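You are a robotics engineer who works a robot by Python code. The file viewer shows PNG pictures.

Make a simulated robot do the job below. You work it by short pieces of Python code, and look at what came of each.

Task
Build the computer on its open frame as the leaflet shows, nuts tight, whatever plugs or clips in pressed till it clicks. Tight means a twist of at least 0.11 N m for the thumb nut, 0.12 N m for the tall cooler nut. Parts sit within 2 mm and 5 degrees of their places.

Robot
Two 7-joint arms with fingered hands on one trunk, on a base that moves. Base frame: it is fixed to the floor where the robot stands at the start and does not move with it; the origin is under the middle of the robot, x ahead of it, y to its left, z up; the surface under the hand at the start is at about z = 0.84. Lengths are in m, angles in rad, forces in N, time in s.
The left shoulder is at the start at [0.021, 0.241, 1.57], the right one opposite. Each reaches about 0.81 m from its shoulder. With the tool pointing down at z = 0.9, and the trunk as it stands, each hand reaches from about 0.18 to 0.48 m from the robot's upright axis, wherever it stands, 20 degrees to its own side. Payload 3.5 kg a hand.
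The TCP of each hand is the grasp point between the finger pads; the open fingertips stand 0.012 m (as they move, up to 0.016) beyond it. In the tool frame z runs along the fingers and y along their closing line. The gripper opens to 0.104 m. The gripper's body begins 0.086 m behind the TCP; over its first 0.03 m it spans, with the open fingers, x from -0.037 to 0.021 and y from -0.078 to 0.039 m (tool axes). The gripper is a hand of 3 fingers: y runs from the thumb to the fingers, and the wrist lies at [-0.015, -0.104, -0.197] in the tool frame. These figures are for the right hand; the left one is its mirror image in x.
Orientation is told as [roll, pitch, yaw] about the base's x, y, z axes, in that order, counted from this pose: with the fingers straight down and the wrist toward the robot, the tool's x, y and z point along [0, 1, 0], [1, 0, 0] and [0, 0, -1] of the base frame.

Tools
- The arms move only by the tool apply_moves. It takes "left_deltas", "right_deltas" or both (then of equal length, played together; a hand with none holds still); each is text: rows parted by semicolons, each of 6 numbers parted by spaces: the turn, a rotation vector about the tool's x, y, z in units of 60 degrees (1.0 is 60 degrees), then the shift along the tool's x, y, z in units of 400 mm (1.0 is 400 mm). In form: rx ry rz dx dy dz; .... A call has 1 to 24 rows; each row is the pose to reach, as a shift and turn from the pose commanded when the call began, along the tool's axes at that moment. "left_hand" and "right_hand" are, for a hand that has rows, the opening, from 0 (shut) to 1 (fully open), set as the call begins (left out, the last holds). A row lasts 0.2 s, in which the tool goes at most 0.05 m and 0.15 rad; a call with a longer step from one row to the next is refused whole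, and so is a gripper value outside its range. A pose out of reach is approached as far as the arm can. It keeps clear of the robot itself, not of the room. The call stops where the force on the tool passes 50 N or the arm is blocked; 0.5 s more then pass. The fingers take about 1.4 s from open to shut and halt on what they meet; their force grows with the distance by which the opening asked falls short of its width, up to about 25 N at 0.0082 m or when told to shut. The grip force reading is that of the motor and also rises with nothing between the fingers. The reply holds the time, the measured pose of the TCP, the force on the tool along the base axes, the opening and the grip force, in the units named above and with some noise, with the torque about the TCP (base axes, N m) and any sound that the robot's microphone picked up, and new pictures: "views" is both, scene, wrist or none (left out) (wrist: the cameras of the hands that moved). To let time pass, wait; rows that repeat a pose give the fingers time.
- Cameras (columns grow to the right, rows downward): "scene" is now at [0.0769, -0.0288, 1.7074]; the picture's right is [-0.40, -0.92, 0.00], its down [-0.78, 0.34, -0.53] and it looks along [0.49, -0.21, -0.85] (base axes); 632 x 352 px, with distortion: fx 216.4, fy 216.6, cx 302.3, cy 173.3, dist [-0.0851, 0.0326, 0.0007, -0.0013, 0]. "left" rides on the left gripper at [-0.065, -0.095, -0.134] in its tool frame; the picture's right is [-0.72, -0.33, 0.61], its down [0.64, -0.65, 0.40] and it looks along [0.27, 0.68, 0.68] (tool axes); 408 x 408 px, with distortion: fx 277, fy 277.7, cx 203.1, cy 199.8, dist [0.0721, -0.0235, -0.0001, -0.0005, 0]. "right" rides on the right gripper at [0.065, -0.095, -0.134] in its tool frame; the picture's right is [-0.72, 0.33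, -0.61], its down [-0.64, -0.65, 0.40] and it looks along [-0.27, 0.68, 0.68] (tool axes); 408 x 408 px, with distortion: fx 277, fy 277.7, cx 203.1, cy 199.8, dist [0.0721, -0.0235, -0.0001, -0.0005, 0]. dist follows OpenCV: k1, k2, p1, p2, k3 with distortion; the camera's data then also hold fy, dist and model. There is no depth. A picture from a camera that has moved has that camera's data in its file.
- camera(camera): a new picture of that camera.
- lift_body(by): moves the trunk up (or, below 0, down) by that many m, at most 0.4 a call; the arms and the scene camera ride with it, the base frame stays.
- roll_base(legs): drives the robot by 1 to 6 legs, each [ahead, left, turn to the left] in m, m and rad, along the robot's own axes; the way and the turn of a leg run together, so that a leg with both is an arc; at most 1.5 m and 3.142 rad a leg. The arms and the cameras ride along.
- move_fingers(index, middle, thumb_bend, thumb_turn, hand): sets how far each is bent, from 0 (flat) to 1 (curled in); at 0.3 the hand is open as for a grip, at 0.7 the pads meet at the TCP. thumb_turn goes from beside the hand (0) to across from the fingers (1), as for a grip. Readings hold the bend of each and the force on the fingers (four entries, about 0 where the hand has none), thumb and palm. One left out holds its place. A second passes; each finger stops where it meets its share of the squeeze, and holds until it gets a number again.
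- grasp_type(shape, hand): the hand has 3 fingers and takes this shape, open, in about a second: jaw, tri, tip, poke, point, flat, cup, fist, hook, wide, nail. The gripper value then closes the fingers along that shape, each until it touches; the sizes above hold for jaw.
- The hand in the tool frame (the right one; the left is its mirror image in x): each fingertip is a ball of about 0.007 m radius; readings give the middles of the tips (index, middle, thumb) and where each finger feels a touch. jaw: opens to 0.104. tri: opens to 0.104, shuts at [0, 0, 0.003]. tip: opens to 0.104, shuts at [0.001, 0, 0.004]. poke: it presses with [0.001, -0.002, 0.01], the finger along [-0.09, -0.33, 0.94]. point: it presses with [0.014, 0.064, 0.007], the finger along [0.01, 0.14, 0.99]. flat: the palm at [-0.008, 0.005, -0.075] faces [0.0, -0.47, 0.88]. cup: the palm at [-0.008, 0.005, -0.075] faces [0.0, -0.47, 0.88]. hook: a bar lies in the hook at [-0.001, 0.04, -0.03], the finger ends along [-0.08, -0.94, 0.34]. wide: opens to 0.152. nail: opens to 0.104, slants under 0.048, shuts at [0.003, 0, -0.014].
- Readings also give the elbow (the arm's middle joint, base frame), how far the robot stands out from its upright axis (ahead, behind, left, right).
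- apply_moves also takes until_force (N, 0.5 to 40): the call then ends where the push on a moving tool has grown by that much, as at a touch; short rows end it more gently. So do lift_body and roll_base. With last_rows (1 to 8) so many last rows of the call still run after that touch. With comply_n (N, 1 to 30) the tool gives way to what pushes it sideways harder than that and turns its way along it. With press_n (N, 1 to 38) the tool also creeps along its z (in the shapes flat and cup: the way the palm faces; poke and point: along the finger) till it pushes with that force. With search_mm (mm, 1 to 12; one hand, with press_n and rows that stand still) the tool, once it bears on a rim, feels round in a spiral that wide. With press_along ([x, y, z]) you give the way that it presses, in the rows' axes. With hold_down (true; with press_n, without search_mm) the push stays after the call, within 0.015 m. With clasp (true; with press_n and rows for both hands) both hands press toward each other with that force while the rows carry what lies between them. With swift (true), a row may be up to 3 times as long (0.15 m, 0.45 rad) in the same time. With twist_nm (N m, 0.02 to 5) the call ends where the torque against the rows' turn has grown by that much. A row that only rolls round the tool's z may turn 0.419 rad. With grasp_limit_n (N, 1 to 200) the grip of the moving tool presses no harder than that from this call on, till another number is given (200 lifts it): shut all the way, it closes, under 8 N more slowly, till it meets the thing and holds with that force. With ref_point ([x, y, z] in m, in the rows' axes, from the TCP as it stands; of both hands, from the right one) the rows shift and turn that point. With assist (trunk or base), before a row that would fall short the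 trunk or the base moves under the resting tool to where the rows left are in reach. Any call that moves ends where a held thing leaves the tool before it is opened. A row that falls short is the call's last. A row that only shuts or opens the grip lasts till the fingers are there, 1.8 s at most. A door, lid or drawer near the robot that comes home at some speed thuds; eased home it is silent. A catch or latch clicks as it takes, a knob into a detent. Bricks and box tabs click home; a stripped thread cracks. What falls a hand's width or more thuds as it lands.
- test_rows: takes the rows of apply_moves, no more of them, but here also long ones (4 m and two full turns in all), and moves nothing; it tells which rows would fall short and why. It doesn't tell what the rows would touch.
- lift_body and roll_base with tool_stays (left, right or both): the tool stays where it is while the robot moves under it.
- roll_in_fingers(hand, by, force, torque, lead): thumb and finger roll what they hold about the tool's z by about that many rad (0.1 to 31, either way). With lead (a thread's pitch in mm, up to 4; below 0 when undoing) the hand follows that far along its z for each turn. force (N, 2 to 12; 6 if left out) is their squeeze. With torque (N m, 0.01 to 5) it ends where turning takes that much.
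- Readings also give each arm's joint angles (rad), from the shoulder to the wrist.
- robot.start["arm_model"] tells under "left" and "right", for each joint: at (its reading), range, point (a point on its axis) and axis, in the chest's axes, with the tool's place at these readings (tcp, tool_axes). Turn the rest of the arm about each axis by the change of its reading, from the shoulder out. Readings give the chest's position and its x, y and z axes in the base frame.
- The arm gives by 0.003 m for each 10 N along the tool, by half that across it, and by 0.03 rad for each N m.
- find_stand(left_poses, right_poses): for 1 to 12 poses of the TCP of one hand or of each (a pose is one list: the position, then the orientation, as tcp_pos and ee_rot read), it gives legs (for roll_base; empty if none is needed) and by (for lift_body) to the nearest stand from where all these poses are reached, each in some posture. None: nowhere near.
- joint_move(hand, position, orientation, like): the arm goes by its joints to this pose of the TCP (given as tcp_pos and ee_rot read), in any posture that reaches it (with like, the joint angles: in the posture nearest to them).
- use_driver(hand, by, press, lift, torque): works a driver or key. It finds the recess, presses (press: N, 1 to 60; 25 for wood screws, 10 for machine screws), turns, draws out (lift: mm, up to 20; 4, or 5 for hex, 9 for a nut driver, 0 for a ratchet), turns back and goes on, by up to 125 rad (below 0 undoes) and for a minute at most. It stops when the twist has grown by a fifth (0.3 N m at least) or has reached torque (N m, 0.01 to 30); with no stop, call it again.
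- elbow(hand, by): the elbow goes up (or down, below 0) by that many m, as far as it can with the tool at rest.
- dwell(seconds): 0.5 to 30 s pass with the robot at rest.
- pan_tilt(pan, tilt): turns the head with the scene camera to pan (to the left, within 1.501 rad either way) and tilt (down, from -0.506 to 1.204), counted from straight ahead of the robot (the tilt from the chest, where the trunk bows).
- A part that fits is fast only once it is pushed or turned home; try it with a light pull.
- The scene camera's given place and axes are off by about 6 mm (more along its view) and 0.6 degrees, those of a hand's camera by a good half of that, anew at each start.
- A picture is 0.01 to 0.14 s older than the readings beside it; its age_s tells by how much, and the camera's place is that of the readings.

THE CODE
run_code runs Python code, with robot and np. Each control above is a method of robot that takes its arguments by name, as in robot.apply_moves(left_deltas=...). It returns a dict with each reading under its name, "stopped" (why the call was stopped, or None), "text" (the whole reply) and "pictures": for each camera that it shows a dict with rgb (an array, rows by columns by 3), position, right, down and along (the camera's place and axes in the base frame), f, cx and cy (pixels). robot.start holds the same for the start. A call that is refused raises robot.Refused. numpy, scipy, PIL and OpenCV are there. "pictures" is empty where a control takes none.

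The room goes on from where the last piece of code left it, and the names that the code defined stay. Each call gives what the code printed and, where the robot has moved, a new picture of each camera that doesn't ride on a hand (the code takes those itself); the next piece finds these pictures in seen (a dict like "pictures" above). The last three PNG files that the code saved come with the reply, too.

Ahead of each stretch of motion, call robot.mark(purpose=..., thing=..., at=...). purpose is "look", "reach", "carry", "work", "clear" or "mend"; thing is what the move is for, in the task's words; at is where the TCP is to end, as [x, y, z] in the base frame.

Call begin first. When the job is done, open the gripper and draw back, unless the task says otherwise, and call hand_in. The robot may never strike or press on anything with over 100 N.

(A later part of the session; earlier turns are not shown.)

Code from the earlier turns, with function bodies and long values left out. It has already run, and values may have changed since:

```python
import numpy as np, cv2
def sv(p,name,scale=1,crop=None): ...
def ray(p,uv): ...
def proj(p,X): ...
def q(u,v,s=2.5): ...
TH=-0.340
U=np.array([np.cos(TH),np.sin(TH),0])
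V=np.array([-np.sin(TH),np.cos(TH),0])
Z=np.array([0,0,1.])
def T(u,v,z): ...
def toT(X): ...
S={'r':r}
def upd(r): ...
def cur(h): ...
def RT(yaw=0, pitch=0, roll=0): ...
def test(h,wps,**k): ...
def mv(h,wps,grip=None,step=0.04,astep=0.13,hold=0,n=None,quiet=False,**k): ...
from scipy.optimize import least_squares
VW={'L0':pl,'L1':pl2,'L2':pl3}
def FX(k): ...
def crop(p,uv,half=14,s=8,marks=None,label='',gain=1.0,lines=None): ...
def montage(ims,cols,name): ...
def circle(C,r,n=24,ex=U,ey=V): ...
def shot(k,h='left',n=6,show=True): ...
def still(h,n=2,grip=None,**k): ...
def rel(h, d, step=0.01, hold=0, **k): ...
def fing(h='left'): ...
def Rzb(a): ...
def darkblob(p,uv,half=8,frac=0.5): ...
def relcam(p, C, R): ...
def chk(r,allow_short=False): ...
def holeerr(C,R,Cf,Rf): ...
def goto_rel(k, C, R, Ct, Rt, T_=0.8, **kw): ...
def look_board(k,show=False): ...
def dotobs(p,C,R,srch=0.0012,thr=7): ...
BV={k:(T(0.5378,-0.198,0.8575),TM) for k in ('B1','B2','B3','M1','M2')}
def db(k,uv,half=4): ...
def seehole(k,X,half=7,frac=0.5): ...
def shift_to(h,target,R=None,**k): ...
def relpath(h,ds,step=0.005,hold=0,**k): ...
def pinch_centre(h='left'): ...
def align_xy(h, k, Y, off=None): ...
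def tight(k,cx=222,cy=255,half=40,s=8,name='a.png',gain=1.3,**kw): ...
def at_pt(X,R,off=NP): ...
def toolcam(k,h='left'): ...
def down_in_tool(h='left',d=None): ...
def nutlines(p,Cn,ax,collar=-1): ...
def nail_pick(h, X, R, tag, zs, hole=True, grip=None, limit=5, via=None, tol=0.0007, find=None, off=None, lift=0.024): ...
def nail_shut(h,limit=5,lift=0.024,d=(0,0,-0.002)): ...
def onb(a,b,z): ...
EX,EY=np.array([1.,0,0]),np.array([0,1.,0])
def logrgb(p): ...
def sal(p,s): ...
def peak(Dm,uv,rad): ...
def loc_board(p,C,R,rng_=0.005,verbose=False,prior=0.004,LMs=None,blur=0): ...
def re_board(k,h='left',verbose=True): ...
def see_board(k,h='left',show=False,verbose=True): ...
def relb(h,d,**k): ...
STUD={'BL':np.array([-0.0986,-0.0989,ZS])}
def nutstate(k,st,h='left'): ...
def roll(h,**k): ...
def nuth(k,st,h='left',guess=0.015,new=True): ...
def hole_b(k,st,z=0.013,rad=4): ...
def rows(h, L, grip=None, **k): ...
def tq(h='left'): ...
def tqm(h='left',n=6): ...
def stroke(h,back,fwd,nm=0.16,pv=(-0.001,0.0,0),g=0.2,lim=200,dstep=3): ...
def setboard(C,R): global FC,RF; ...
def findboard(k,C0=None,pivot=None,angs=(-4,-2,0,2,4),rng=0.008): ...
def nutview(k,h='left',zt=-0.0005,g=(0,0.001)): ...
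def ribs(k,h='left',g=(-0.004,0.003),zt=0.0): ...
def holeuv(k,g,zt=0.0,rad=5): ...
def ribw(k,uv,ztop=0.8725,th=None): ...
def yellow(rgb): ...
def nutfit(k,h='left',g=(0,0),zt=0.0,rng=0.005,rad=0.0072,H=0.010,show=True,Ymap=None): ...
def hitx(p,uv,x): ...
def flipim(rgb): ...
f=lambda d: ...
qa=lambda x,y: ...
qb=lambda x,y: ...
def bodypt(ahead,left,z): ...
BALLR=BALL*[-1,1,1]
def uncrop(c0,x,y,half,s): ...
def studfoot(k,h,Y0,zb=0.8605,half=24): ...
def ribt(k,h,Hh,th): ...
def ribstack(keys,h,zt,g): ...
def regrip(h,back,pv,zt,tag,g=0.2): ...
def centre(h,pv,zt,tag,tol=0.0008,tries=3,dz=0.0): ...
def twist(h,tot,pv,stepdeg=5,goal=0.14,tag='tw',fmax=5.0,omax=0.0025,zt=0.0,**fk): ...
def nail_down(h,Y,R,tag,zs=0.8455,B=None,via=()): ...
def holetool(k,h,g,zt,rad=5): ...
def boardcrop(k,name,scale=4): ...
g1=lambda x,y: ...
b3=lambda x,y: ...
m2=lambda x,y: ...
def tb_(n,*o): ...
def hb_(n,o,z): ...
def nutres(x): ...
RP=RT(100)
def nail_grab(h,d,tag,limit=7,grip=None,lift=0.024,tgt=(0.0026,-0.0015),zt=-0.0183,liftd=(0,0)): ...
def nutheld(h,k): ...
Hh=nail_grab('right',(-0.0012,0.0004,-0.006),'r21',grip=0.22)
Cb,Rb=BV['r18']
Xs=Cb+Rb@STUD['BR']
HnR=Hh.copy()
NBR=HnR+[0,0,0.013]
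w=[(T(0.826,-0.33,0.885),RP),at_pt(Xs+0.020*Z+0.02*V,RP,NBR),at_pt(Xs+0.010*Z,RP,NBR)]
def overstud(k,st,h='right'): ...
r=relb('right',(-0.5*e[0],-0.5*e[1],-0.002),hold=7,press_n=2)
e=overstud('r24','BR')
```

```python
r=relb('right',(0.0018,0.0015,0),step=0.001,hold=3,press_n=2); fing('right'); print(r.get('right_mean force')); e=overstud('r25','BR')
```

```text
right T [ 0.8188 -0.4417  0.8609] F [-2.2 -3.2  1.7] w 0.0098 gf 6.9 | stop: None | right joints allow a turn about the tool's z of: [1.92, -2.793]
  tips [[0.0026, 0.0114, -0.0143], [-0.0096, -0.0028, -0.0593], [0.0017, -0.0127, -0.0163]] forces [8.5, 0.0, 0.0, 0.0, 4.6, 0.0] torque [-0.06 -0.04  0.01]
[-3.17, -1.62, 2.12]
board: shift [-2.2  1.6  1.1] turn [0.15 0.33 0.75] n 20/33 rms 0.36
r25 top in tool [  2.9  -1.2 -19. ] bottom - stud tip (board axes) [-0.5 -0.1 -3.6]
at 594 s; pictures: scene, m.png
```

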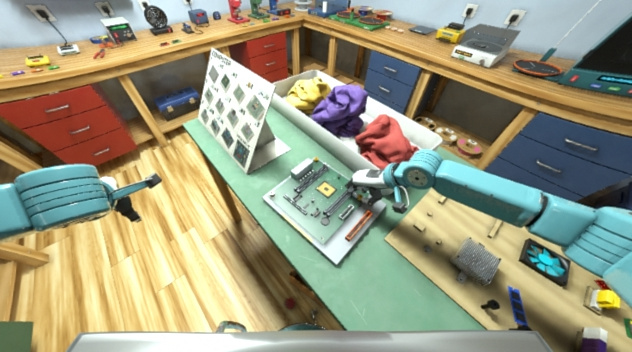

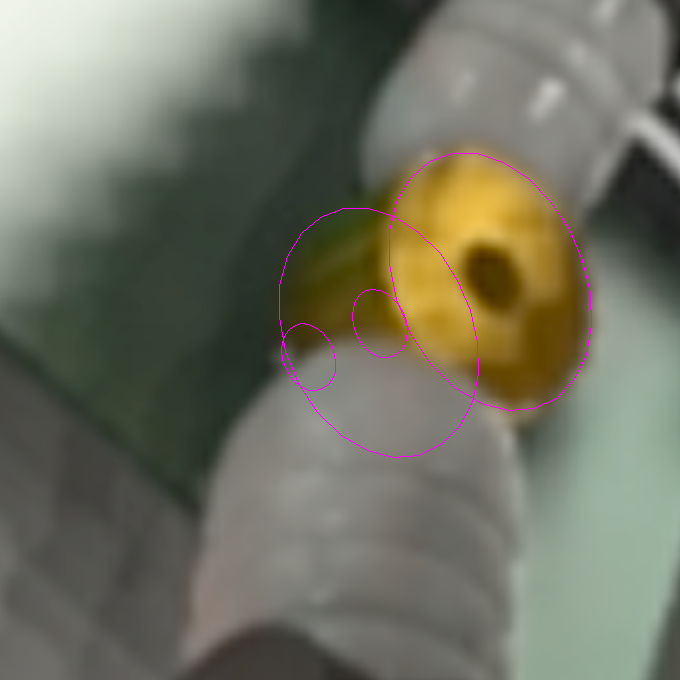

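```python
r=relb('right',(-0.0011,-0.001,0),hold=1)
robot.mark(purpose='work',thing='thumb nut',at=[float(v_) for v_ in cur('right')[0]-0.002*Z])
r=roll('right',by=15,lead=0.7,force=7); print(r.get('right_touch'))
def nuttop(k,st,h='right',zt=-0.017):
    shot(k,h,n=8,show=False); pb,tb,Rtb,o=re_board(k,h); Hh,I=nutfit(k,h,g=(0.003,-0.001),zt=zt); _,uv=holetool(k,h,Hh[:2],zt,3)
    d=ray(pb,uv)[0]; C_=pb['position']; S0=STUD[st]; t=((S0-C_)[:2]@d[:2])/(d[:2]@d[:2]); X=C_+t*d; print('top in board',(X*1e3).round(1),'in tool',((Rtb.T@(X-tb))*1e3).round(1)); return X
nuttop('r26','BR')
```

```text
right T [ 0.8186 -0.4419  0.8609] F [-0.7 -2.   2.3] w 0.0098 gf 7.1 | stop: None | right joints allow a turn about the tool's z of: [1.92, -2.793]
right T [ 0.8192 -0.4339  0.8555] F [-1.3  2.9  0.6] w 0.0242 gf 0.0 | stop: it turns too hard, or the strokes slip, at about 0.36 N m | fingers rolled: 3.019 / strokes: 5 / stopped: it turns too hard, or the strokes slip, at about 0.36 N m
  tips [[0.0016, 0.019, -0.014], [-0.0095, -0.0047, -0.0472], [0.0015, -0.0201, -0.0152]] forces [0.1, 0.1, 0.0, 0.0, 3.5, 0.0] torque [-0.03 -0.02  0.07]
  t 642.6
[None, None, [0.0066, -0.0416, -0.0189]]
r26 nut in tool [  8.    0.8 -17. ] score 0.02
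top in board [-74.   91.1  20. ] in tool [ 13.5  -1.4 -24.6]
at 643 s; pictures: scene, m.png
```

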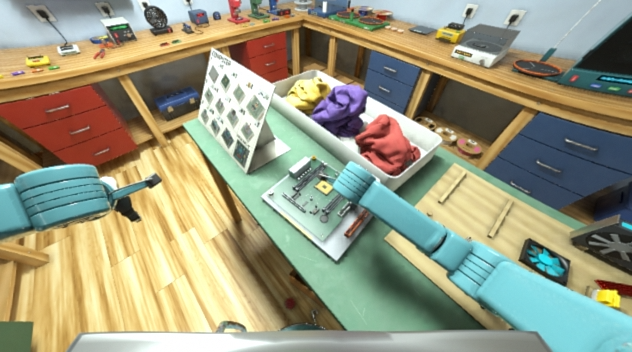

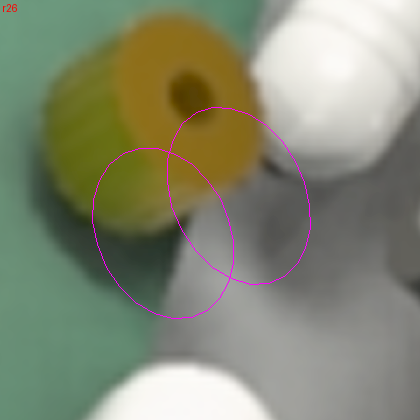

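```python
sv(VW['r26'],'l.png',2.5); print(S['r']['right_ee_rot'], np.degrees(S['r']['right_ee_rot'][2]-TH-np.pi)%360)
shot('s1','scene',show=False); sv(VW['s1'],'a.png',5,crop=(240,130,420,280))
```

```text
[-0.004, -0.016, 2.841] 2.2578746311148725
at 643 s; pictures: l.png, a.png
```

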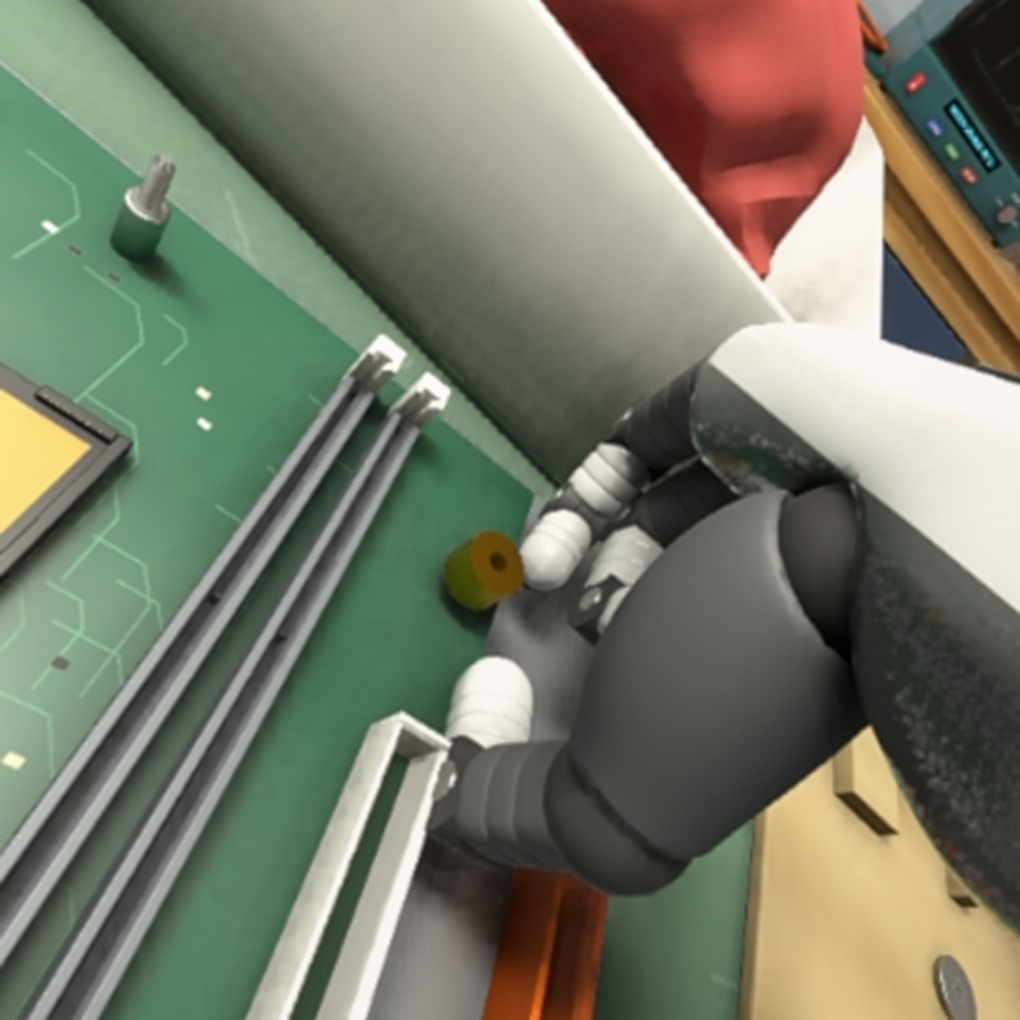

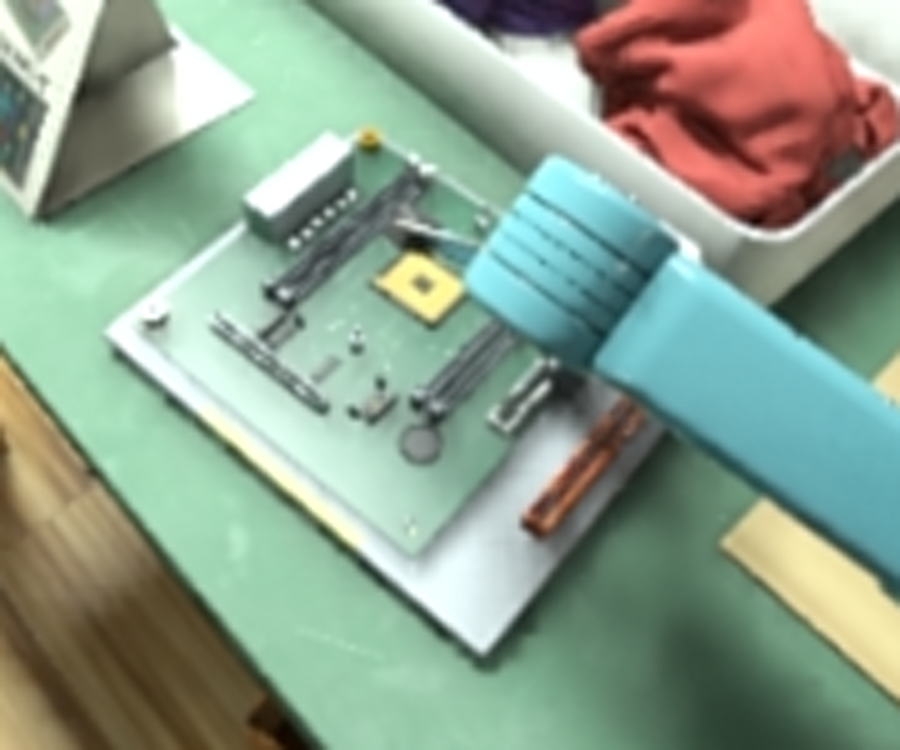

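```python
c=FX('r26'); uvh=darkblob(c,q(498,560),3)
obs=[(np.array([-0.092,0.004,0.022]),q(163,163)),(np.array([-0.034,0.106,0.009]),q(448,742)),(np.array([-0.034,0.0935,0.009]),q(400,712)),(np.array([-0.110,0.110,0]),q(535,490)),(np.array([-0.0515,0.0295,0.004]),q(128,440)),(np.array([-0.099,0.0555,0.0155]),q(385,352)),(np.array([-0.099,0.0685,0.0155]),q(431,390))]
M3=np.array([o[0] for o in obs]); UV3=np.array([o[1] for o in obs])
f=lambda x:(proj(c,T(x[0],x[1],x[3])+M3@Rzb(x[2]).T)-UV3).ravel()
s=least_squares(f,[0.9,-0.533,0.05,0.861],x_scale=[.001,.001,.01,.001]); print(s.x,np.degrees(s.x[2]),s.fun.round(1))
FC=T(s.x[0],s.x[1],0.8614); RF=Rzb(s.x[2])
pb,tb,Rtb,o=re_board('r26','right'); print(toT(BV['r26'][0]),np.degrees(np.arctan2(*toT(BV['r26'][1][:,0])[[1,0]])),len(o))
C_,R_=T(s.x[0],s.x[1],s.x[3]),Rzb(s.x[2]); pb=relcam(c,C_,R_)
d=ray(pb,uvh)[0]; S0=STUD['BR']; t=((S0-pb['position'])[:2]@d[:2])/(d[:2]@d[:2]); X=pb['position']+t*d; print('nut top',(X*1e3).round(1))
crop(pb,uvh,26,10,gain=1.5,lines=nutlines(pb,X-0.005*Z,Z)).save('m.png')
```

```text
[ 0.9003 -0.5425  0.1136  0.8628] 6.511294243518039 [-0.7 -0.6  1.5 -0.2 -0.2 -1.6 -1.4  2.3 -0.6 -0.   0.8  0.6  0.6  0.7]
board: shift [-0.3  0.5  1. ] turn [ 0.11 -0.05  0.36] n 3/3 rms 0.24
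[ 0.9006 -0.5413  0.8623] 6.871157334696473 3
nut top [-69.6  98.2  15.9]
at 643 s; pictures: m.png
```

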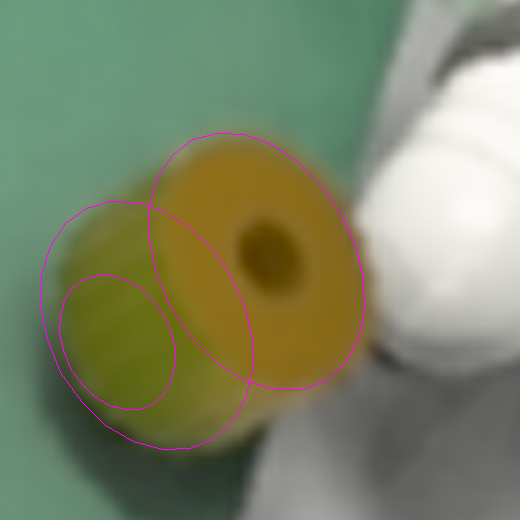

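```python
setboard(*BV['r26'])
Yn=(C_+R_@np.array([-0.0696,0.0982,0]))*[1,1,0]; print(toT(Yn))
p,R=cur('right'); RP=RT(108); PVT=(0.0005,-0.0005,0)
w=[(p+T(0.001,0.004,0.004),R),(p+T(0.004,0.002,0.030),R),(Yn+0.905*Z+0.003*U,RT(50)),at_pt(Yn+0.905*Z,RP,np.array(PVT))]
r_=test('right',w+[at_pt(Yn+0.875*Z,RP,np.array(PVT))],step=0.015)
if 'every row' in r_['text']:
    robot.mark(purpose='mend',thing='thumb nut',at=[float(v_) for v_ in Yn+0.877*Z])
    chk(mv('right',w,step=0.015,astep=0.14))
    r=upd(robot.grasp_type(shape='tip',hand='right'))
    r=chk(mv('right',[at_pt(Yn+0.897*Z,RP,np.array(PVT))],grip=0.22,step=0.0015,hold=1)); fing('right')
    shot('r27','right'); pb,tb,Rtb,o=re_board('r27','right'); print((Rtb.T@(STUD['BR']*[1,1,0]+[0,0,0.0155]-tb)*1e3).round(1))
```

```text
board now [ 0.9006 -0.5413  0.8614] yaw 6.87
[ 0.8201 -0.4528  0.    ]
test right 19 every row is in reach
right fingertips at the last pose, as now bent (base frame): [[0.622, -0.721, 0.889], [0.612, -0.698, 0.922], [0.624, -0.682, 0.89]]
right T [ 0.818  -0.4554  0.9066] F [-0.5 -0.2 -0.2] w 0.0241 gf 0.1 | stop: None | right joints allow a turn about the tool's z of: [3.142, -2.618]
   err mm [-1.7 -1.9  1.6] deg 0.54
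right T [ 0.8215 -0.4538  0.8975] F [-0.2  0.3  0.2] w 0.0237 gf 0.0 | stop: None | right joints allow a turn about the tool's z of: [1.92, -2.618]
   err mm [ 1.7 -0.4  0.5] deg 0.23
  tips [[0.0002, 0.0152, 0.0031], [-0.0086, -0.0043, -0.0486], [0.0003, -0.0173, 0.0023]] forces [0.1, 0.0, 0.0, 0.0, 0.0, 0.0] torque [0.03 0.03 0.01]
board: shift [-1.6  0.7  1.2] turn [-0.04 -0.08  0.03] n 18/33 rms 0.25
[-2.9 -3.5 18.4]
at 649 s; pictures: scene, l.png
```

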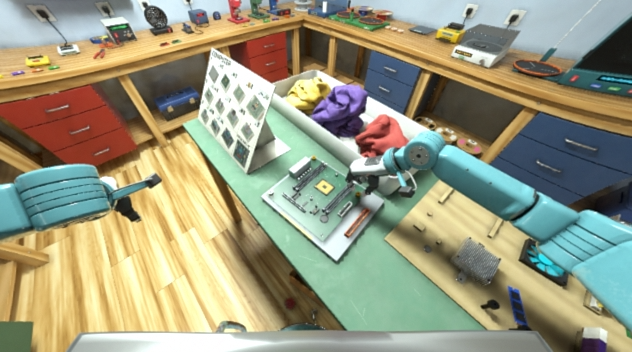

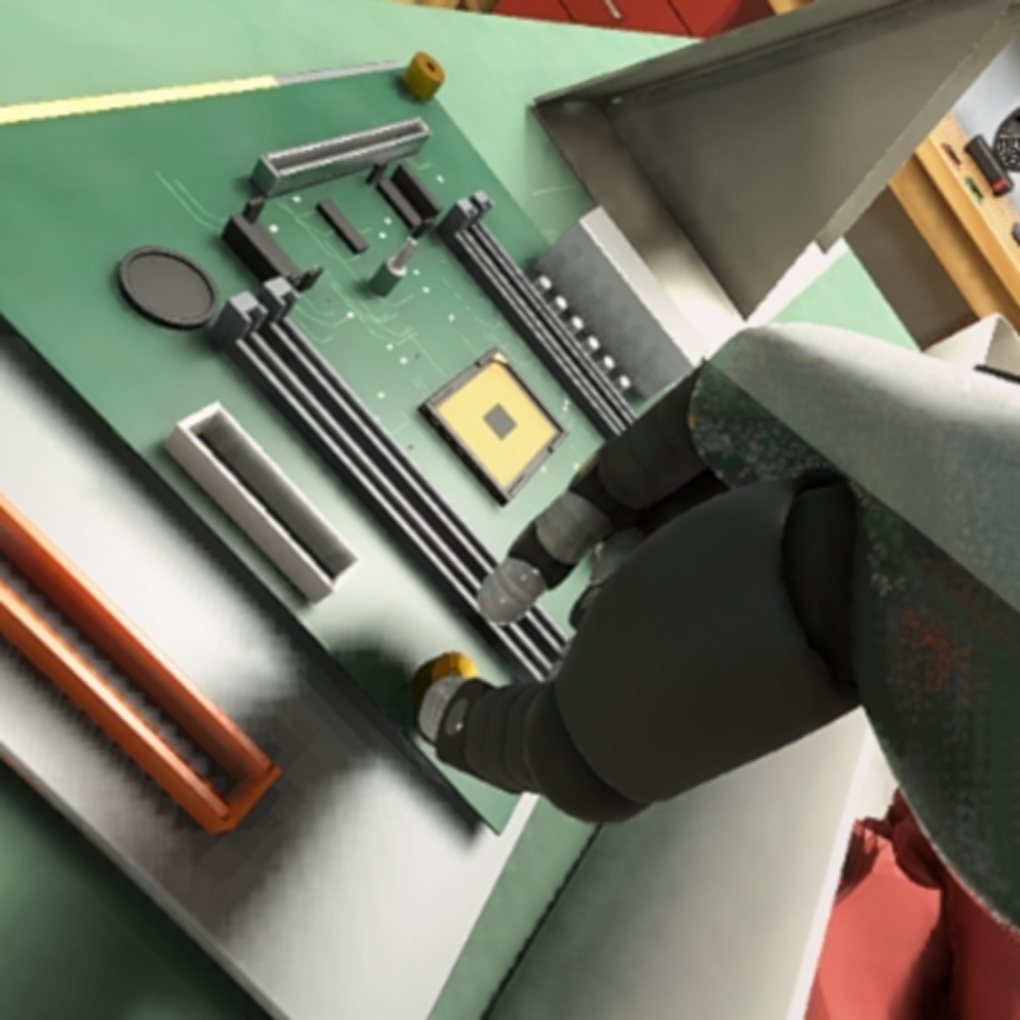

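```python
r=rows('right',[(0,0,0,-0.003,-0.0027,0.005),(0,0,0,-0.003,-0.0027,0.010),(0,0,0,-0.003,-0.0027,0.015),(0,0,0,-0.003,-0.0027,0.019),(0,0,0,-0.003,-0.0027,0.0212),(0,0,0,-0.003,-0.0027,0.0212)],until_force=3,grip=0.21); fing('right'); print(r.get('right_touch'))
X=nuttop('r28','BR',zt=-0.002)
```

```text
right T [ 0.8176 -0.4524  0.8753] F [ 0.4 -0.1  0.2] w 0.0238 gf 0.0 | stop: None | right joints allow a turn about the tool's z of: [2.443, -2.443]
  tips [[-0.0007, 0.0179, 0.004], [-0.0082, -0.0039, -0.0467], [-0.0002, -0.0189, 0.0027]] forces [0.0, 0.0, 0.0, 0.1, 0.1, 0.0] torque [ 0.03  0.01 -0.01]
None
board: shift [-1.6  1.1  1.6] turn [-0.13 -0.04  0.07] n 18/33 rms 0.26
r28 nut in tool [ 1.  -0.6 -2. ] score 0.35
top in board [-70.2  98.6  15.4] in tool [ 0.7 -0.6 -1.9]
at 651 s; pictures: scene, m.png
```

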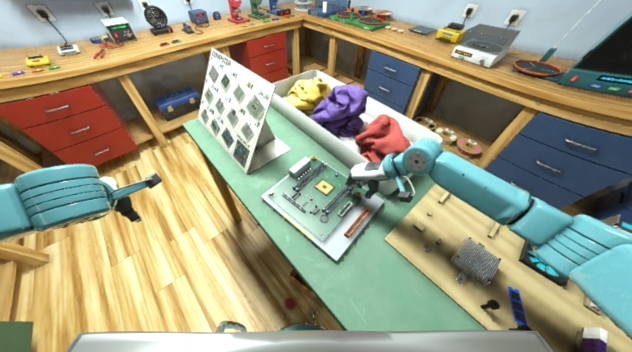

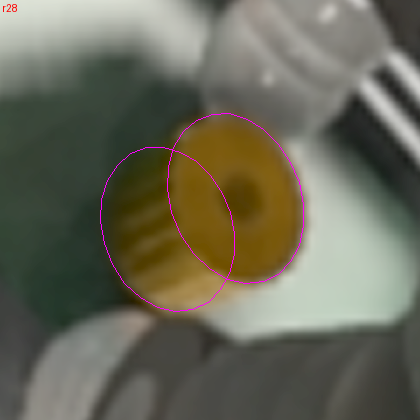

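```python
robot.mark(purpose='work',thing='thumb nut',at=[float(v_) for v_ in cur('right')[0]])
r=roll('right',by=5,force=6); print(r.get('right_touch'),r['right_ee_rot'])
X=nuttop('r29','BR',zt=-0.001)
```

```text
right T [ 0.8176 -0.4525  0.8753] F [ 0.2  0.9 -0.5] w 0.0153 gf 0.1 | stop: None | fingers rolled: 5.114 / strokes: 8
  tips [[0.0061, 0.0146, 0.0039], [-0.0076, -0.0036, -0.0491], [-0.0067, -0.0148, 0.0032]] forces [0.0, 0.1, 0.0, 0.0, 0.1, 0.0] torque [-0.01 -0.03  0.  ]
  t 669.3
None [0.0, 0.004, -1.596]
board: shift [-1.6  1.   1.7] turn [-0.1  -0.    0.06] n 18/33 rms 0.29
r29 nut in tool [ 1. -1. -1.] score 0.32
top in board [-70.4  98.7  14.8] in tool [ 0.6 -0.9 -1.3]
at 669 s; pictures: scene, m.png
```

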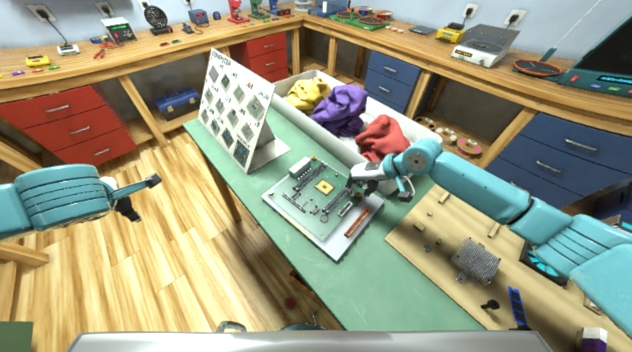

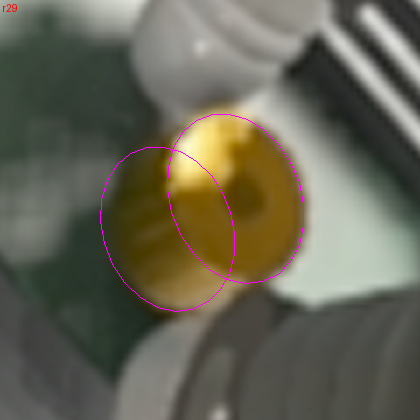

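```python
last=X[2]
for i in range(3):
    r=roll('right',by=7.5,force=7); X=nuttop('r30','BR',zt=0.0)
    if r['stopped'] and 'slip' in str(r['stopped']) or last-X[2]<0.0003 or X[2]<0.0131 or abs(r['right_ee_rot'][2]+1.596)>0.05: break
    last=X[2]
```

```text
right T [ 0.8177 -0.4526  0.8753] F [ 1.3 -0.7  0.6] w 0.0151 gf 0.0 | stop: None | fingers rolled: 7.575 / strokes: 11
  tips [[0.0047, 0.0159, 0.0043], [-0.0072, -0.0022, -0.0523], [-0.0049, -0.0163, 0.0041]] forces [0.0, 0.1, 0.1, 0.1, 0.0, 0.0] torque [-0.01 -0.01  0.01]
  t 694.1
board: shift [-1.7  1.2  1.8] turn [-0.11  0.01  0.06] n 18/33 rms 0.30
r30 nut in tool [ 1.2 -0.8  0. ] score 0.33
top in board [-70.3  98.6  13.6] in tool [ 0.6 -1.1 -0.2]
right T [ 0.8176 -0.4525  0.8754] F [ 0.   0.5 -0.6] w 0.0152 gf 0.2 | stop: it turns too hard, or the strokes slip, at about 0.07 N m | fingers rolled: 5.096 / strokes: 7 / stopped: it turns too hard, or the strokes slip, at about 0.07 N m
  tips [[0.0, 0.0175, 0.0044], [-0.0084, -0.0034, -0.0509], [-0.0009, -0.0169, 0.0044]] forces [0.0, 0.1, 0.0, 0.0, 0.0, 0.0] torque [ 0.01 -0.01 -0.01]
  t 711.0
board: shift [-1.5  1.2  2. ] turn [-0.06  0.14  0.06] n 18/33 rms 0.30
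r30 nut in tool [ 1.4 -1.2  0. ] score 0.31
top in board [-70.1  98.6  12.7] in tool [ 0.9 -0.8  0.4]
at 711 s; pictures: scene, m.png
```

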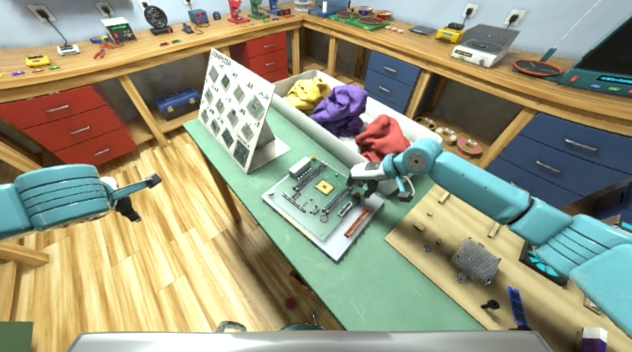

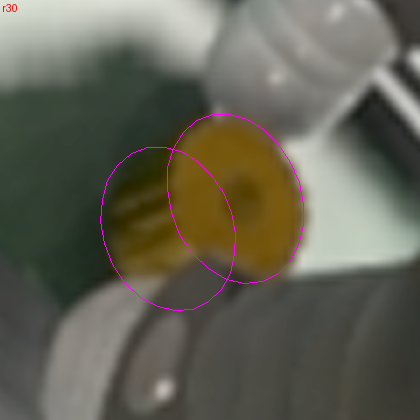

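```python
PVT=(0.0003,-0.0005,0.003)
r=rows('right',[(0,0,1,0.0007,0,0.0013),(0,0,2,0.0007,0,0.0013)],grip=0.2,ref_point=list(PVT)); fing('right')
X=nuttop('r31','BR',zt=-0.0008)
e=centre('right',PVT,-0.0008,'r31')
r=rows('right',[(0,0,0,0,0,0)]*4,grip=0.0,grasp_limit_n=22); fing('right'); print(r.get('right_touch'),tq('right'))
L=twist('right',54,PVT,stepdeg=6,tag='rtw',zt=-0.0008)
```

```text
right T [ 0.8188 -0.4523  0.8743] F [0.1 0.8 2.6] w 0.0225 gf 0.0 | stop: None | right joints allow a turn about the tool's z of: [1.92, -2.618]
  tips [[0.0, 0.0175, 0.0044], [-0.0092, -0.0043, -0.0475], [0.0002, -0.0189, 0.0024]] forces [2.5, 0.0, 0.0, 0.1, 0.0, 0.1] torque [-0.02 -0.02  0.01]
board: shift [-0.5  2.4  0.7] turn [-0.09 -0.05  0.04] n 19/33 rms 0.30
r31 nut in tool [ 1.  -2.  -0.8] score 0.34
top in board [-70.2  98.7  13.1] in tool [ 0.2 -1.8 -0.4]
r31 nut in tool [ 0.9 -1.9 -0.8] score 0.35
right T [ 0.818  -0.4519  0.8743] F [ 0.8 -1.3  2.5] w 0.0077 gf 21.9 | stop: None | right joints allow a turn about the tool's z of: [1.92, -2.618]
  tips [[0.001, 0.009, 0.0038], [-0.0093, -0.0023, -0.0549], [-0.0007, -0.0129, 0.0026]] forces [23.0, 0.1, 0.1, 0.0, 19.4, 0.1] torque [-0.05 -0.02 -0.02]
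[[0.0013, 0.0056, 0.0049], None, [0.0004, -0.0077, 0.0034]] [-0.05   0.003  0.02 ]
rtw1 nut in tool [-1.1 -3.1 -0.8] score 0.19
   deg 6 tq -0.021 [-0.002 -0.01  -0.02 ] F [ 1.2  1.2 -2.7] [24.5, 0.0, 0.0, 0.0, 19.7, 0.0] [2.4 8.4 3.8] [  1.1 -13.6   3.4] off 2.8 []
at 715 s; pictures: scene, m.png
```

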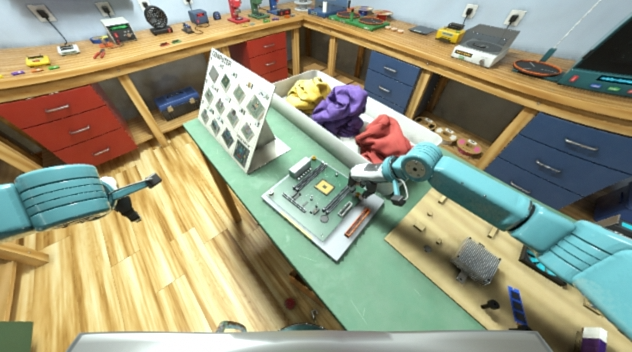

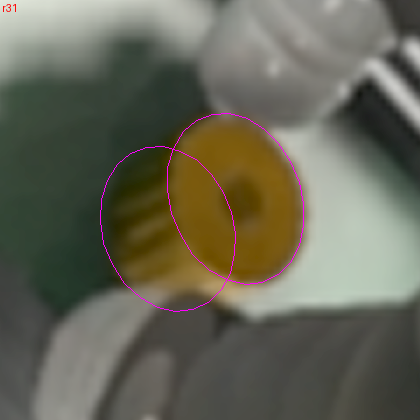

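```python
ims=[]
for k in ('rtw0','rtw1'):
    Hh,I=nutfit(k,'right',g=PVT[:2],zt=-0.0008,show=False); pc=toolcam(k,'right'); ims.append(crop(pc,proj(pc,np.array([0,-0.001,0.003])),30,8,gain=1.5,lines=nutlines(pc,Hh+0.005*Z,-Z)[:2]))
    pb,tb,Rtb,o=re_board(k,'right'); print((Rtb.T@(np.array([-0.0702,0.0986,0.0129])-tb)*1e3).round(1))
montage(ims,2,'m.png'); print(S['r'].get('right_touch'))
```

```text
rtw0 nut in tool [-0.1 -3.3 -0.8] score 0.20
board: shift [-1.2  1.4  2.7] turn [-0.03  0.12 -0.  ] n 19/33 rms 0.34
[-0.4 -2.5 -1. ]
rtw1 nut in tool [-1.1 -3.1 -0.8] score 0.19
board: shift [-1.2  2.7  0.9] turn [ 0.04  0.37 -0.02] n 21/33 rms 0.36
[-1.5 -1.6 -0.7]
[[0.001, 0.0066, 0.0048], None, [-0.0008, -0.0083, 0.0035]]
at 715 s; pictures: m.png
```

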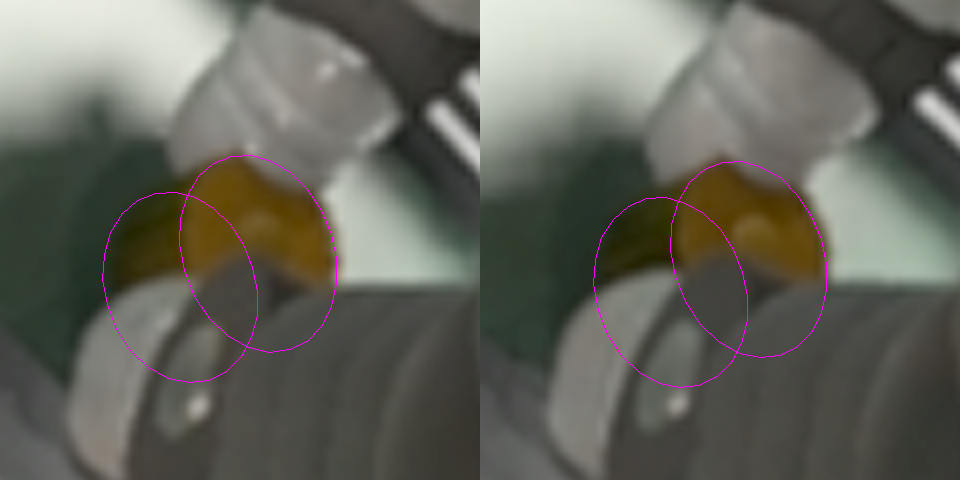

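```python
def twist(h,tot,pv,stepdeg=6,goal=0.14,tag='rtw',fmax=5.5,omax=0.003,zt=0.0,gain=0.45,**fk):
    done=0; L=[]
    shot(tag+'0',h,n=4,show=False); Hh,I=nutfit(tag+'0',h,g=pv[:2],zt=zt,show=False,rng=0.004,**fk); off=pv[0]-Hh[0]
    while done<tot-1e-6:
        dx=-gain*off*(abs(off)>0.0007)/0.4
        r=upd(robot.apply_moves(**{h+'_deltas':'0 0 %.5f %.6f 0 0;0 0 %.5f %.6f 0 0'%(stepdeg/120,dx,stepdeg/60,dx)},ref_point=list(pv))); done+=stepdeg
        t=tq(h); F=cur(h)[1].T@np.array(r[h+'_wrist_force']); tn=t[2]-(pv[0]*F[1]-pv[1]*F[0]); L.append(-tn); tp=np.array(r[h+'_fingertips'])
        k=tag+str(len(L)); shot(k,h,n=4,show=False); Hh,I=nutfit(k,h,g=pv[:2],zt=zt,show=False,rng=0.004,**fk); off=(pv[0]+(tp[0,0]+tp[2,0])/2)/2-Hh[0]
        print('   deg',done,'tq %.3f'%tn,t,'F',F.round(1),r[h+'_finger forces'],(tp[0]*1e3).round(1),(tp[2]*1e3).round(1),'off %.1f'%(off*1e3),[l for l in r['text'].split('\n') if 'sound' in l or 'heard' in l])
        if r['stopped'] or (len(L)>1 and np.mean(L[-2:])>goal) or L[-1]>0.2 or abs(F[0])>fmax or abs(off)>omax: break
    return L
L=twist('right',48,(0.0003,-0.002,0.003),zt=-0.0008)
ribstack(['rtw%d'%i for i in range(len(L)+1)],'right',-0.0008,(0.0,-0.002))
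```

```text
rtw0 nut in tool [-1.1 -3.2 -0.8] score 0.19
rtw1 nut in tool [-2.9 -2.8 -0.8] score 0.07
   deg 6 tq -0.021 [-0.062  0.038 -0.01 ] F [ 5.   2.1 -3.2] [24.2, 0.0, 0.0, 0.0, 17.6, 0.1] [2.4 8.4 3.8] [  2.9 -11.    2.1] off 4.4 []
rtw0 nut in tool [-1.  -3.2 -0.8] score 0.19
rtw1 nut in tool [-3.  -2.8 -0.8] score 0.07
at 715 s; pictures: scene, m.png
```

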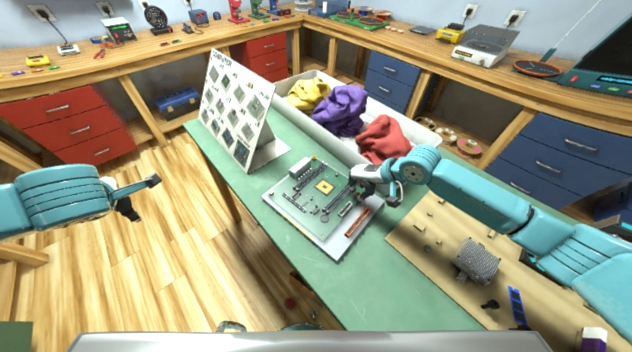

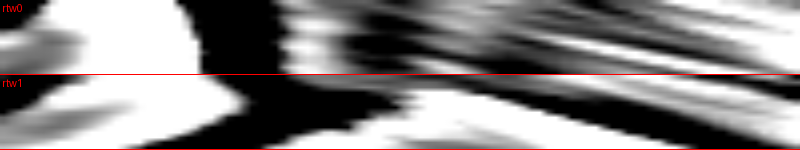

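```python
PVT=(0.0008,-0.0008,0.003)
r=rows('right',[(0,0,0,0,0,-0.0006)]*2+[(0,0,-9,-0.001,-0.0008,-0.0006),(0,0,-18,-0.001,-0.0008,-0.0006),(0,0,-16,-0.001,-0.0008,-0.0006),(0,0,-14,-0.001,-0.0008,-0.0006)],grip=0.2,ref_point=list(PVT)); fing('right')
e=centre('right',PVT,-0.0004,'r32',tol=0.0006); X=nuttop('r32','BR',zt=-0.0004); print(S['r']['right_finger forces'],np.degrees(S['r']['right_ee_rot'][2]-TH-np.pi)%360)
```

```text
right T [ 0.8166 -0.4509  0.8753] F [ 1.2 -1.   3.5] w 0.0204 gf 0.0 | stop: None | right joints allow a turn about the tool's z of: [2.443, -2.618]
  tips [[-0.0004, 0.0193, 0.0054], [-0.0087, -0.0032, -0.048], [0.0003, -0.0184, 0.0021]] forces [2.7, 0.0, 0.0, 0.0, 0.1, 0.1] torque [-0.08 -0.02 -0.01]
r32 nut in tool [ 0.8 -1.2 -0.4] score 0.34
board: shift [-2.6  0.5  1.6] turn [-0.08 -0.12  0.22] n 18/33 rms 0.29
r32 nut in tool [ 1.  -1.2 -0.4] score 0.34
top in board [-70.3  98.7  13.2] in tool [-0.1 -0.5  0.4]
[2.7, 0.0, 0.0, 0.0, 0.1, 0.1] 108.20838827010783
at 719 s; pictures: scene, m.png
```

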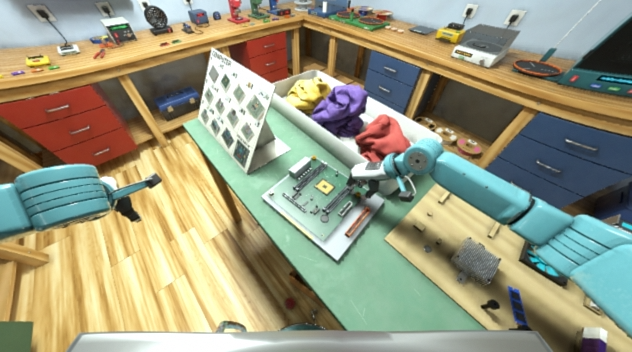

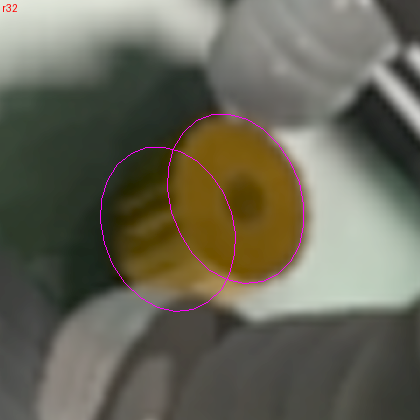

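```python
def centre2(h,st,pv,tag,tol=0.0006,tries=3,first=None,ztop=0.013,fit={}):
    for i in range(tries+1):
        if i>0 or first is not None:
            d=first if i==0 else (0.7*e[0],0.6*e[1],0)
            r=rows(h,[(0,0,0.5,*d),(0,0,1,*d)],ref_point=list(pv))
        shot(tag,h,n=8,show=False); pb,tb,Rtb,o=re_board(tag,h,verbose=False); zt=tb[2]-ztop
        Hh,I=nutfit(tag,h,g=pv[:2],zt=zt,rng=0.006,**fit); Hh2,uv=holetool(tag,h,Hh[:2],zt,3); e=(0.35*Hh+0.65*Hh2)[:2]-np.array(pv[:2])
        print('   zt %.1f hole'%(zt*1e3),(Hh2*1e3).round(1),'err',(e*1e3).round(1),S['r'][h+'_finger forces'])
        if abs(e[0])<tol and abs(e[1])<0.002: break
    return zt,e
PVT=(0.0004,-0.0008,0.003)
zt,e=centre2('right','BR',PVT,'r33',first=(-0.0003,0,-0.001))
```

```text
right T [ 0.8162 -0.449   0.8746] F [-0.8  0.5  0.8] w 0.0214 gf 0.0 | stop: None | right joints allow a turn about the tool's z of: [2.443, -2.618]
r33 nut in tool [-0.2  1.  -0.2] score 0.36
   zt -0.2 hole [-0.5  1.2 -0.2] err [-0.8  1.9] [0.8, 0.1, 0.1, 0.0, 0.1, 0.0]
right T [ 0.816  -0.4517  0.8753] F [0.2 0.6 1.6] w 0.0223 gf 0.1 | stop: None | right joints allow a turn about the tool's z of: [1.92, -2.618]
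r33 nut in tool [ 1.2 -0.6 -0.5] score 0.35
   zt -0.5 hole [ 0.6 -0.8 -0.5] err [0.4 0. ] [1.4, 0.0, 0.0, 0.0, 0.0, 0.0]
at 720 s; pictures: scene, m.png
```

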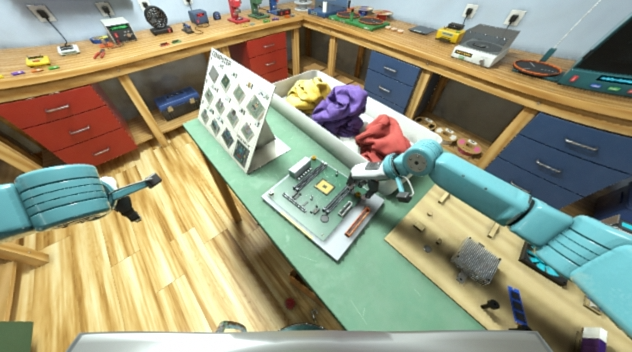

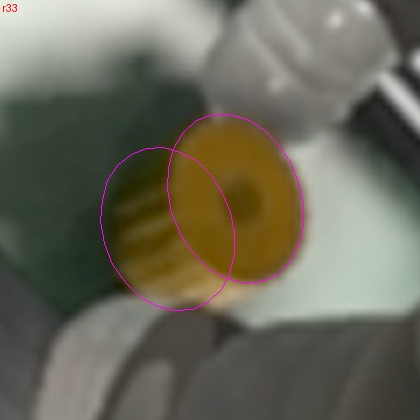

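```python
r=rows('right',[(0,0,0,0,0,-0.0005)]*4,grip=0.0,grasp_limit_n=18); fing('right'); print(r.get('right_touch'),tq('right'))
L=twist('right',54,PVT,zt=-0.0003)
ribstack(['rtw%d'%i for i in range(len(L)+1)],'right',-0.0003,(0.0,-0.002))
```

```text
right T [ 0.8189 -0.4517  0.8762] F [5.5 1.  1.2] w 0.0 gf 7.4 | stop: None | right joints allow a turn about the tool's z of: [1.92, -2.618]
  tips [[0.002, 0.0059, 0.005], [-0.0092, -0.0033, -0.0486], [0.0019, -0.0065, 0.0031]] forces [2.7, 0.0, 0.0, 0.0, 3.1, 0.1] torque [ 0.04 -0.02  0.01]
[[-0.0019, 0.0016, 0.0039], None, [-0.003, -0.0042, 0.003]] [ 0.032  0.028 -0.01 ]
rtw0 nut in tool [-1.2 -4.8 -0.3] score 0.01
rtw1 nut in tool [-3.6 -4.4 -0.3] score 0.01
   deg 6 tq 0.035 [0.047 0.043 0.04 ] F [ 7.1 -2.3 -0.9] [0.1, 0.0, 0.0, 0.0, 0.0, 0.0] [2.  3.  3.1] [ 2.2 -4.   2.8] off 4.9 []
rtw0 nut in tool [-0.8 -6.  -0.3] score 0.01
rtw1 nut in tool [ 1.  -6.  -0.3] score 0.01
at 723 s; pictures: scene, m.png
```

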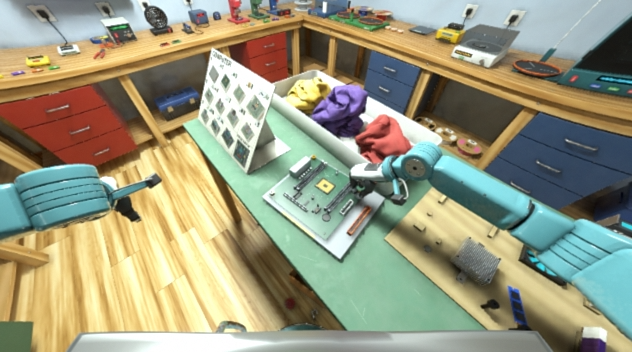

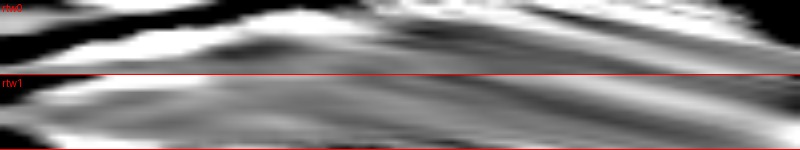

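```python
robot.mark(purpose='mend',thing='thumb nut',at=[float(v_) for v_ in cur('right')[0]+0.03*Z])
r=rows('right',[(0,0,0,0.002,0,-0.001),(0,0,0,0.003,0,-0.002),(0,0,-2,0.003,0,-0.01),(0,0,-6,0,0,-0.022),(0,0,-10,0,0,-0.032)],grip=0.2); fing('right')
shot('r34','right'); b=findboard('r34',angs=(-2,0,2),rng=0.008); setboard(b[3],b[4]); Cb,Rb=b[3],b[4]
Yn=Cb+Rb@np.array([-0.0702,0.0986,0.013]); print(toT(Yn))
```

```text
right T [ 0.8157 -0.4525  0.9081] F [-0.2  0.2 -0.1] w 0.0199 gf 0.1 | stop: None | right joints allow a turn about the tool's z of: [3.142, -2.618]
  tips [[0.0, 0.0185, 0.0042], [-0.0086, -0.0045, -0.0476], [0.0001, -0.0183, 0.0034]] forces [0.0, 0.0, 0.0, 0.0, 0.0, 0.1] torque [ 0.02 -0.    0.01]
-2 7 0.38 [ 0.8984 -0.5344  0.8666] 4.72
0 18 0.22 [ 0.8946 -0.5402  0.8635] 8.39
2 19 0.26 [ 0.8945 -0.54    0.8637] 8.44
board now [ 0.8945 -0.54    0.8614] yaw 8.44
[ 0.8106 -0.4528  0.8767]
at 725 s; pictures: scene, l.png
```

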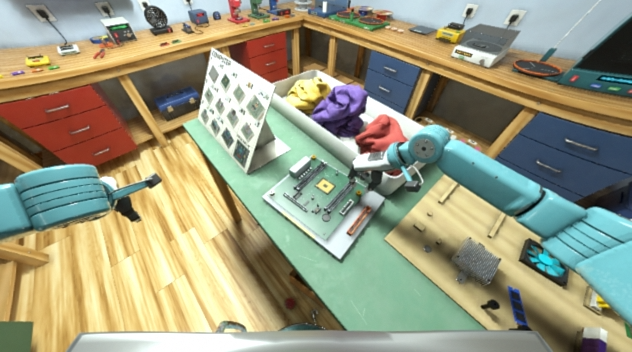

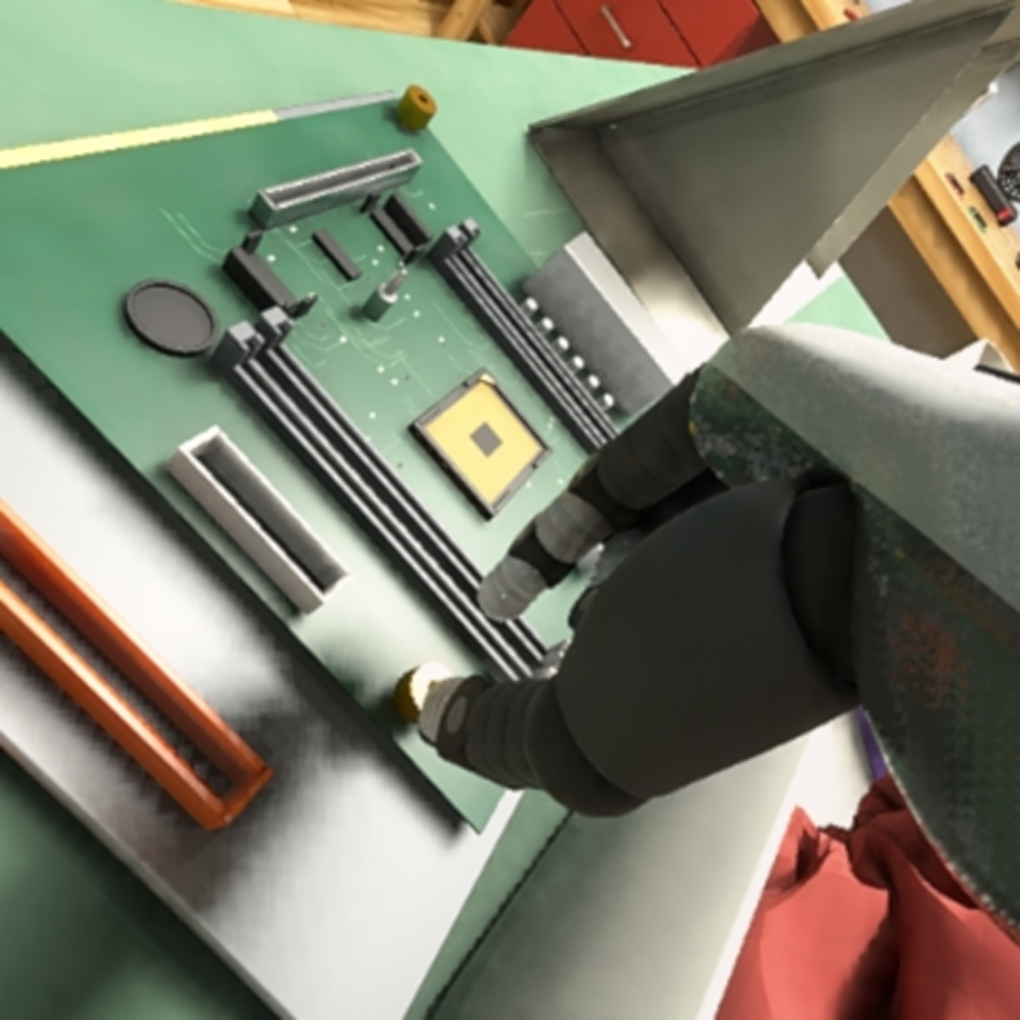

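```python
PVN=(0.0024,-0.0013,-0.014); RP=RT(114)
r=upd(robot.grasp_type(shape='nail',hand='right'))
Pq=at_pt(Yn,RP,np.array([0.0024,-0.0013,-0.0165]))[0]
r=chk(mv('right',[(Pq+0.02*Z,RP)],grip=0.2,step=0.004,hold=1))
r=mv('right',[(Pq+0.001*Z,RT(112))],step=0.006,hold=1,until_force=2.5); fing('right'); print(r.get('right_touch'))
zt,e=centre2('right','BR',PVN,'r35',tol=0.0007); print(S['r'].get('right_touch'))
```

```text
right T [ 0.8108 -0.4548  0.8802] F [-0.2 -0.2  0.5] w 0.0205 gf 0.0 | stop: None | right joints allow a turn about the tool's z of: [2.094, -2.269]
   err mm [1.9 0.1 0. ] deg 0.18
right T [ 0.8071 -0.4522  0.8605] F [-0.   0.3 -0.3] w 0.0203 gf 0.0 | stop: None | right joints allow a turn about the tool's z of: [2.618, -1.745]
   err mm [-1.8  2.7 -0.7] deg 0.53
  tips [[0.0026, 0.0182, -0.0123], [-0.0098, -0.0033, -0.0466], [0.0029, -0.0188, -0.0147]] forces [0.1, 0.0, 0.0, 0.0, 0.0, 0.1] torque [-0.02  0.03 -0.01]
None
r35 nut in tool [  3.8   0.9 -14.7] score 0.31
   zt -14.7 hole [  3.3  -0.2 -14.7] err [1.1 1.5] [0.1, 0.0, 0.0, 0.0, 0.0, 0.1]
right T [ 0.8071 -0.4537  0.8619] F [-0.2  0.   0.5] w 0.0204 gf 0.0 | stop: None | right joints allow a turn about the tool's z of: [2.618, -1.745]
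r35 nut in tool [  3.2   0.3 -14.7] score 0.29
   zt -14.7 hole [  3.1  -0.9 -14.7] err [0.7 0.8] [0.5, 0.1, 0.0, 0.0, 0.1, 0.0]
right T [ 0.8094 -0.4553  0.8601] F [-0.3  0.4 -0.1] w 0.0209 gf 0.1 | stop: None | right joints allow a turn about the tool's z of: [2.618, -1.745]
r35 nut in tool [  2.8  -0.7 -14.5] score 0.30
   zt -14.5 hole [  2.1  -2.9 -14.5] err [-0.  -0.8] [0.4, 0.1, 0.0, 0.0, 0.0, 0.0]
[[0.0008, 0.0264, -0.0086], None, None]
at 731 s; pictures: scene, m.png
```

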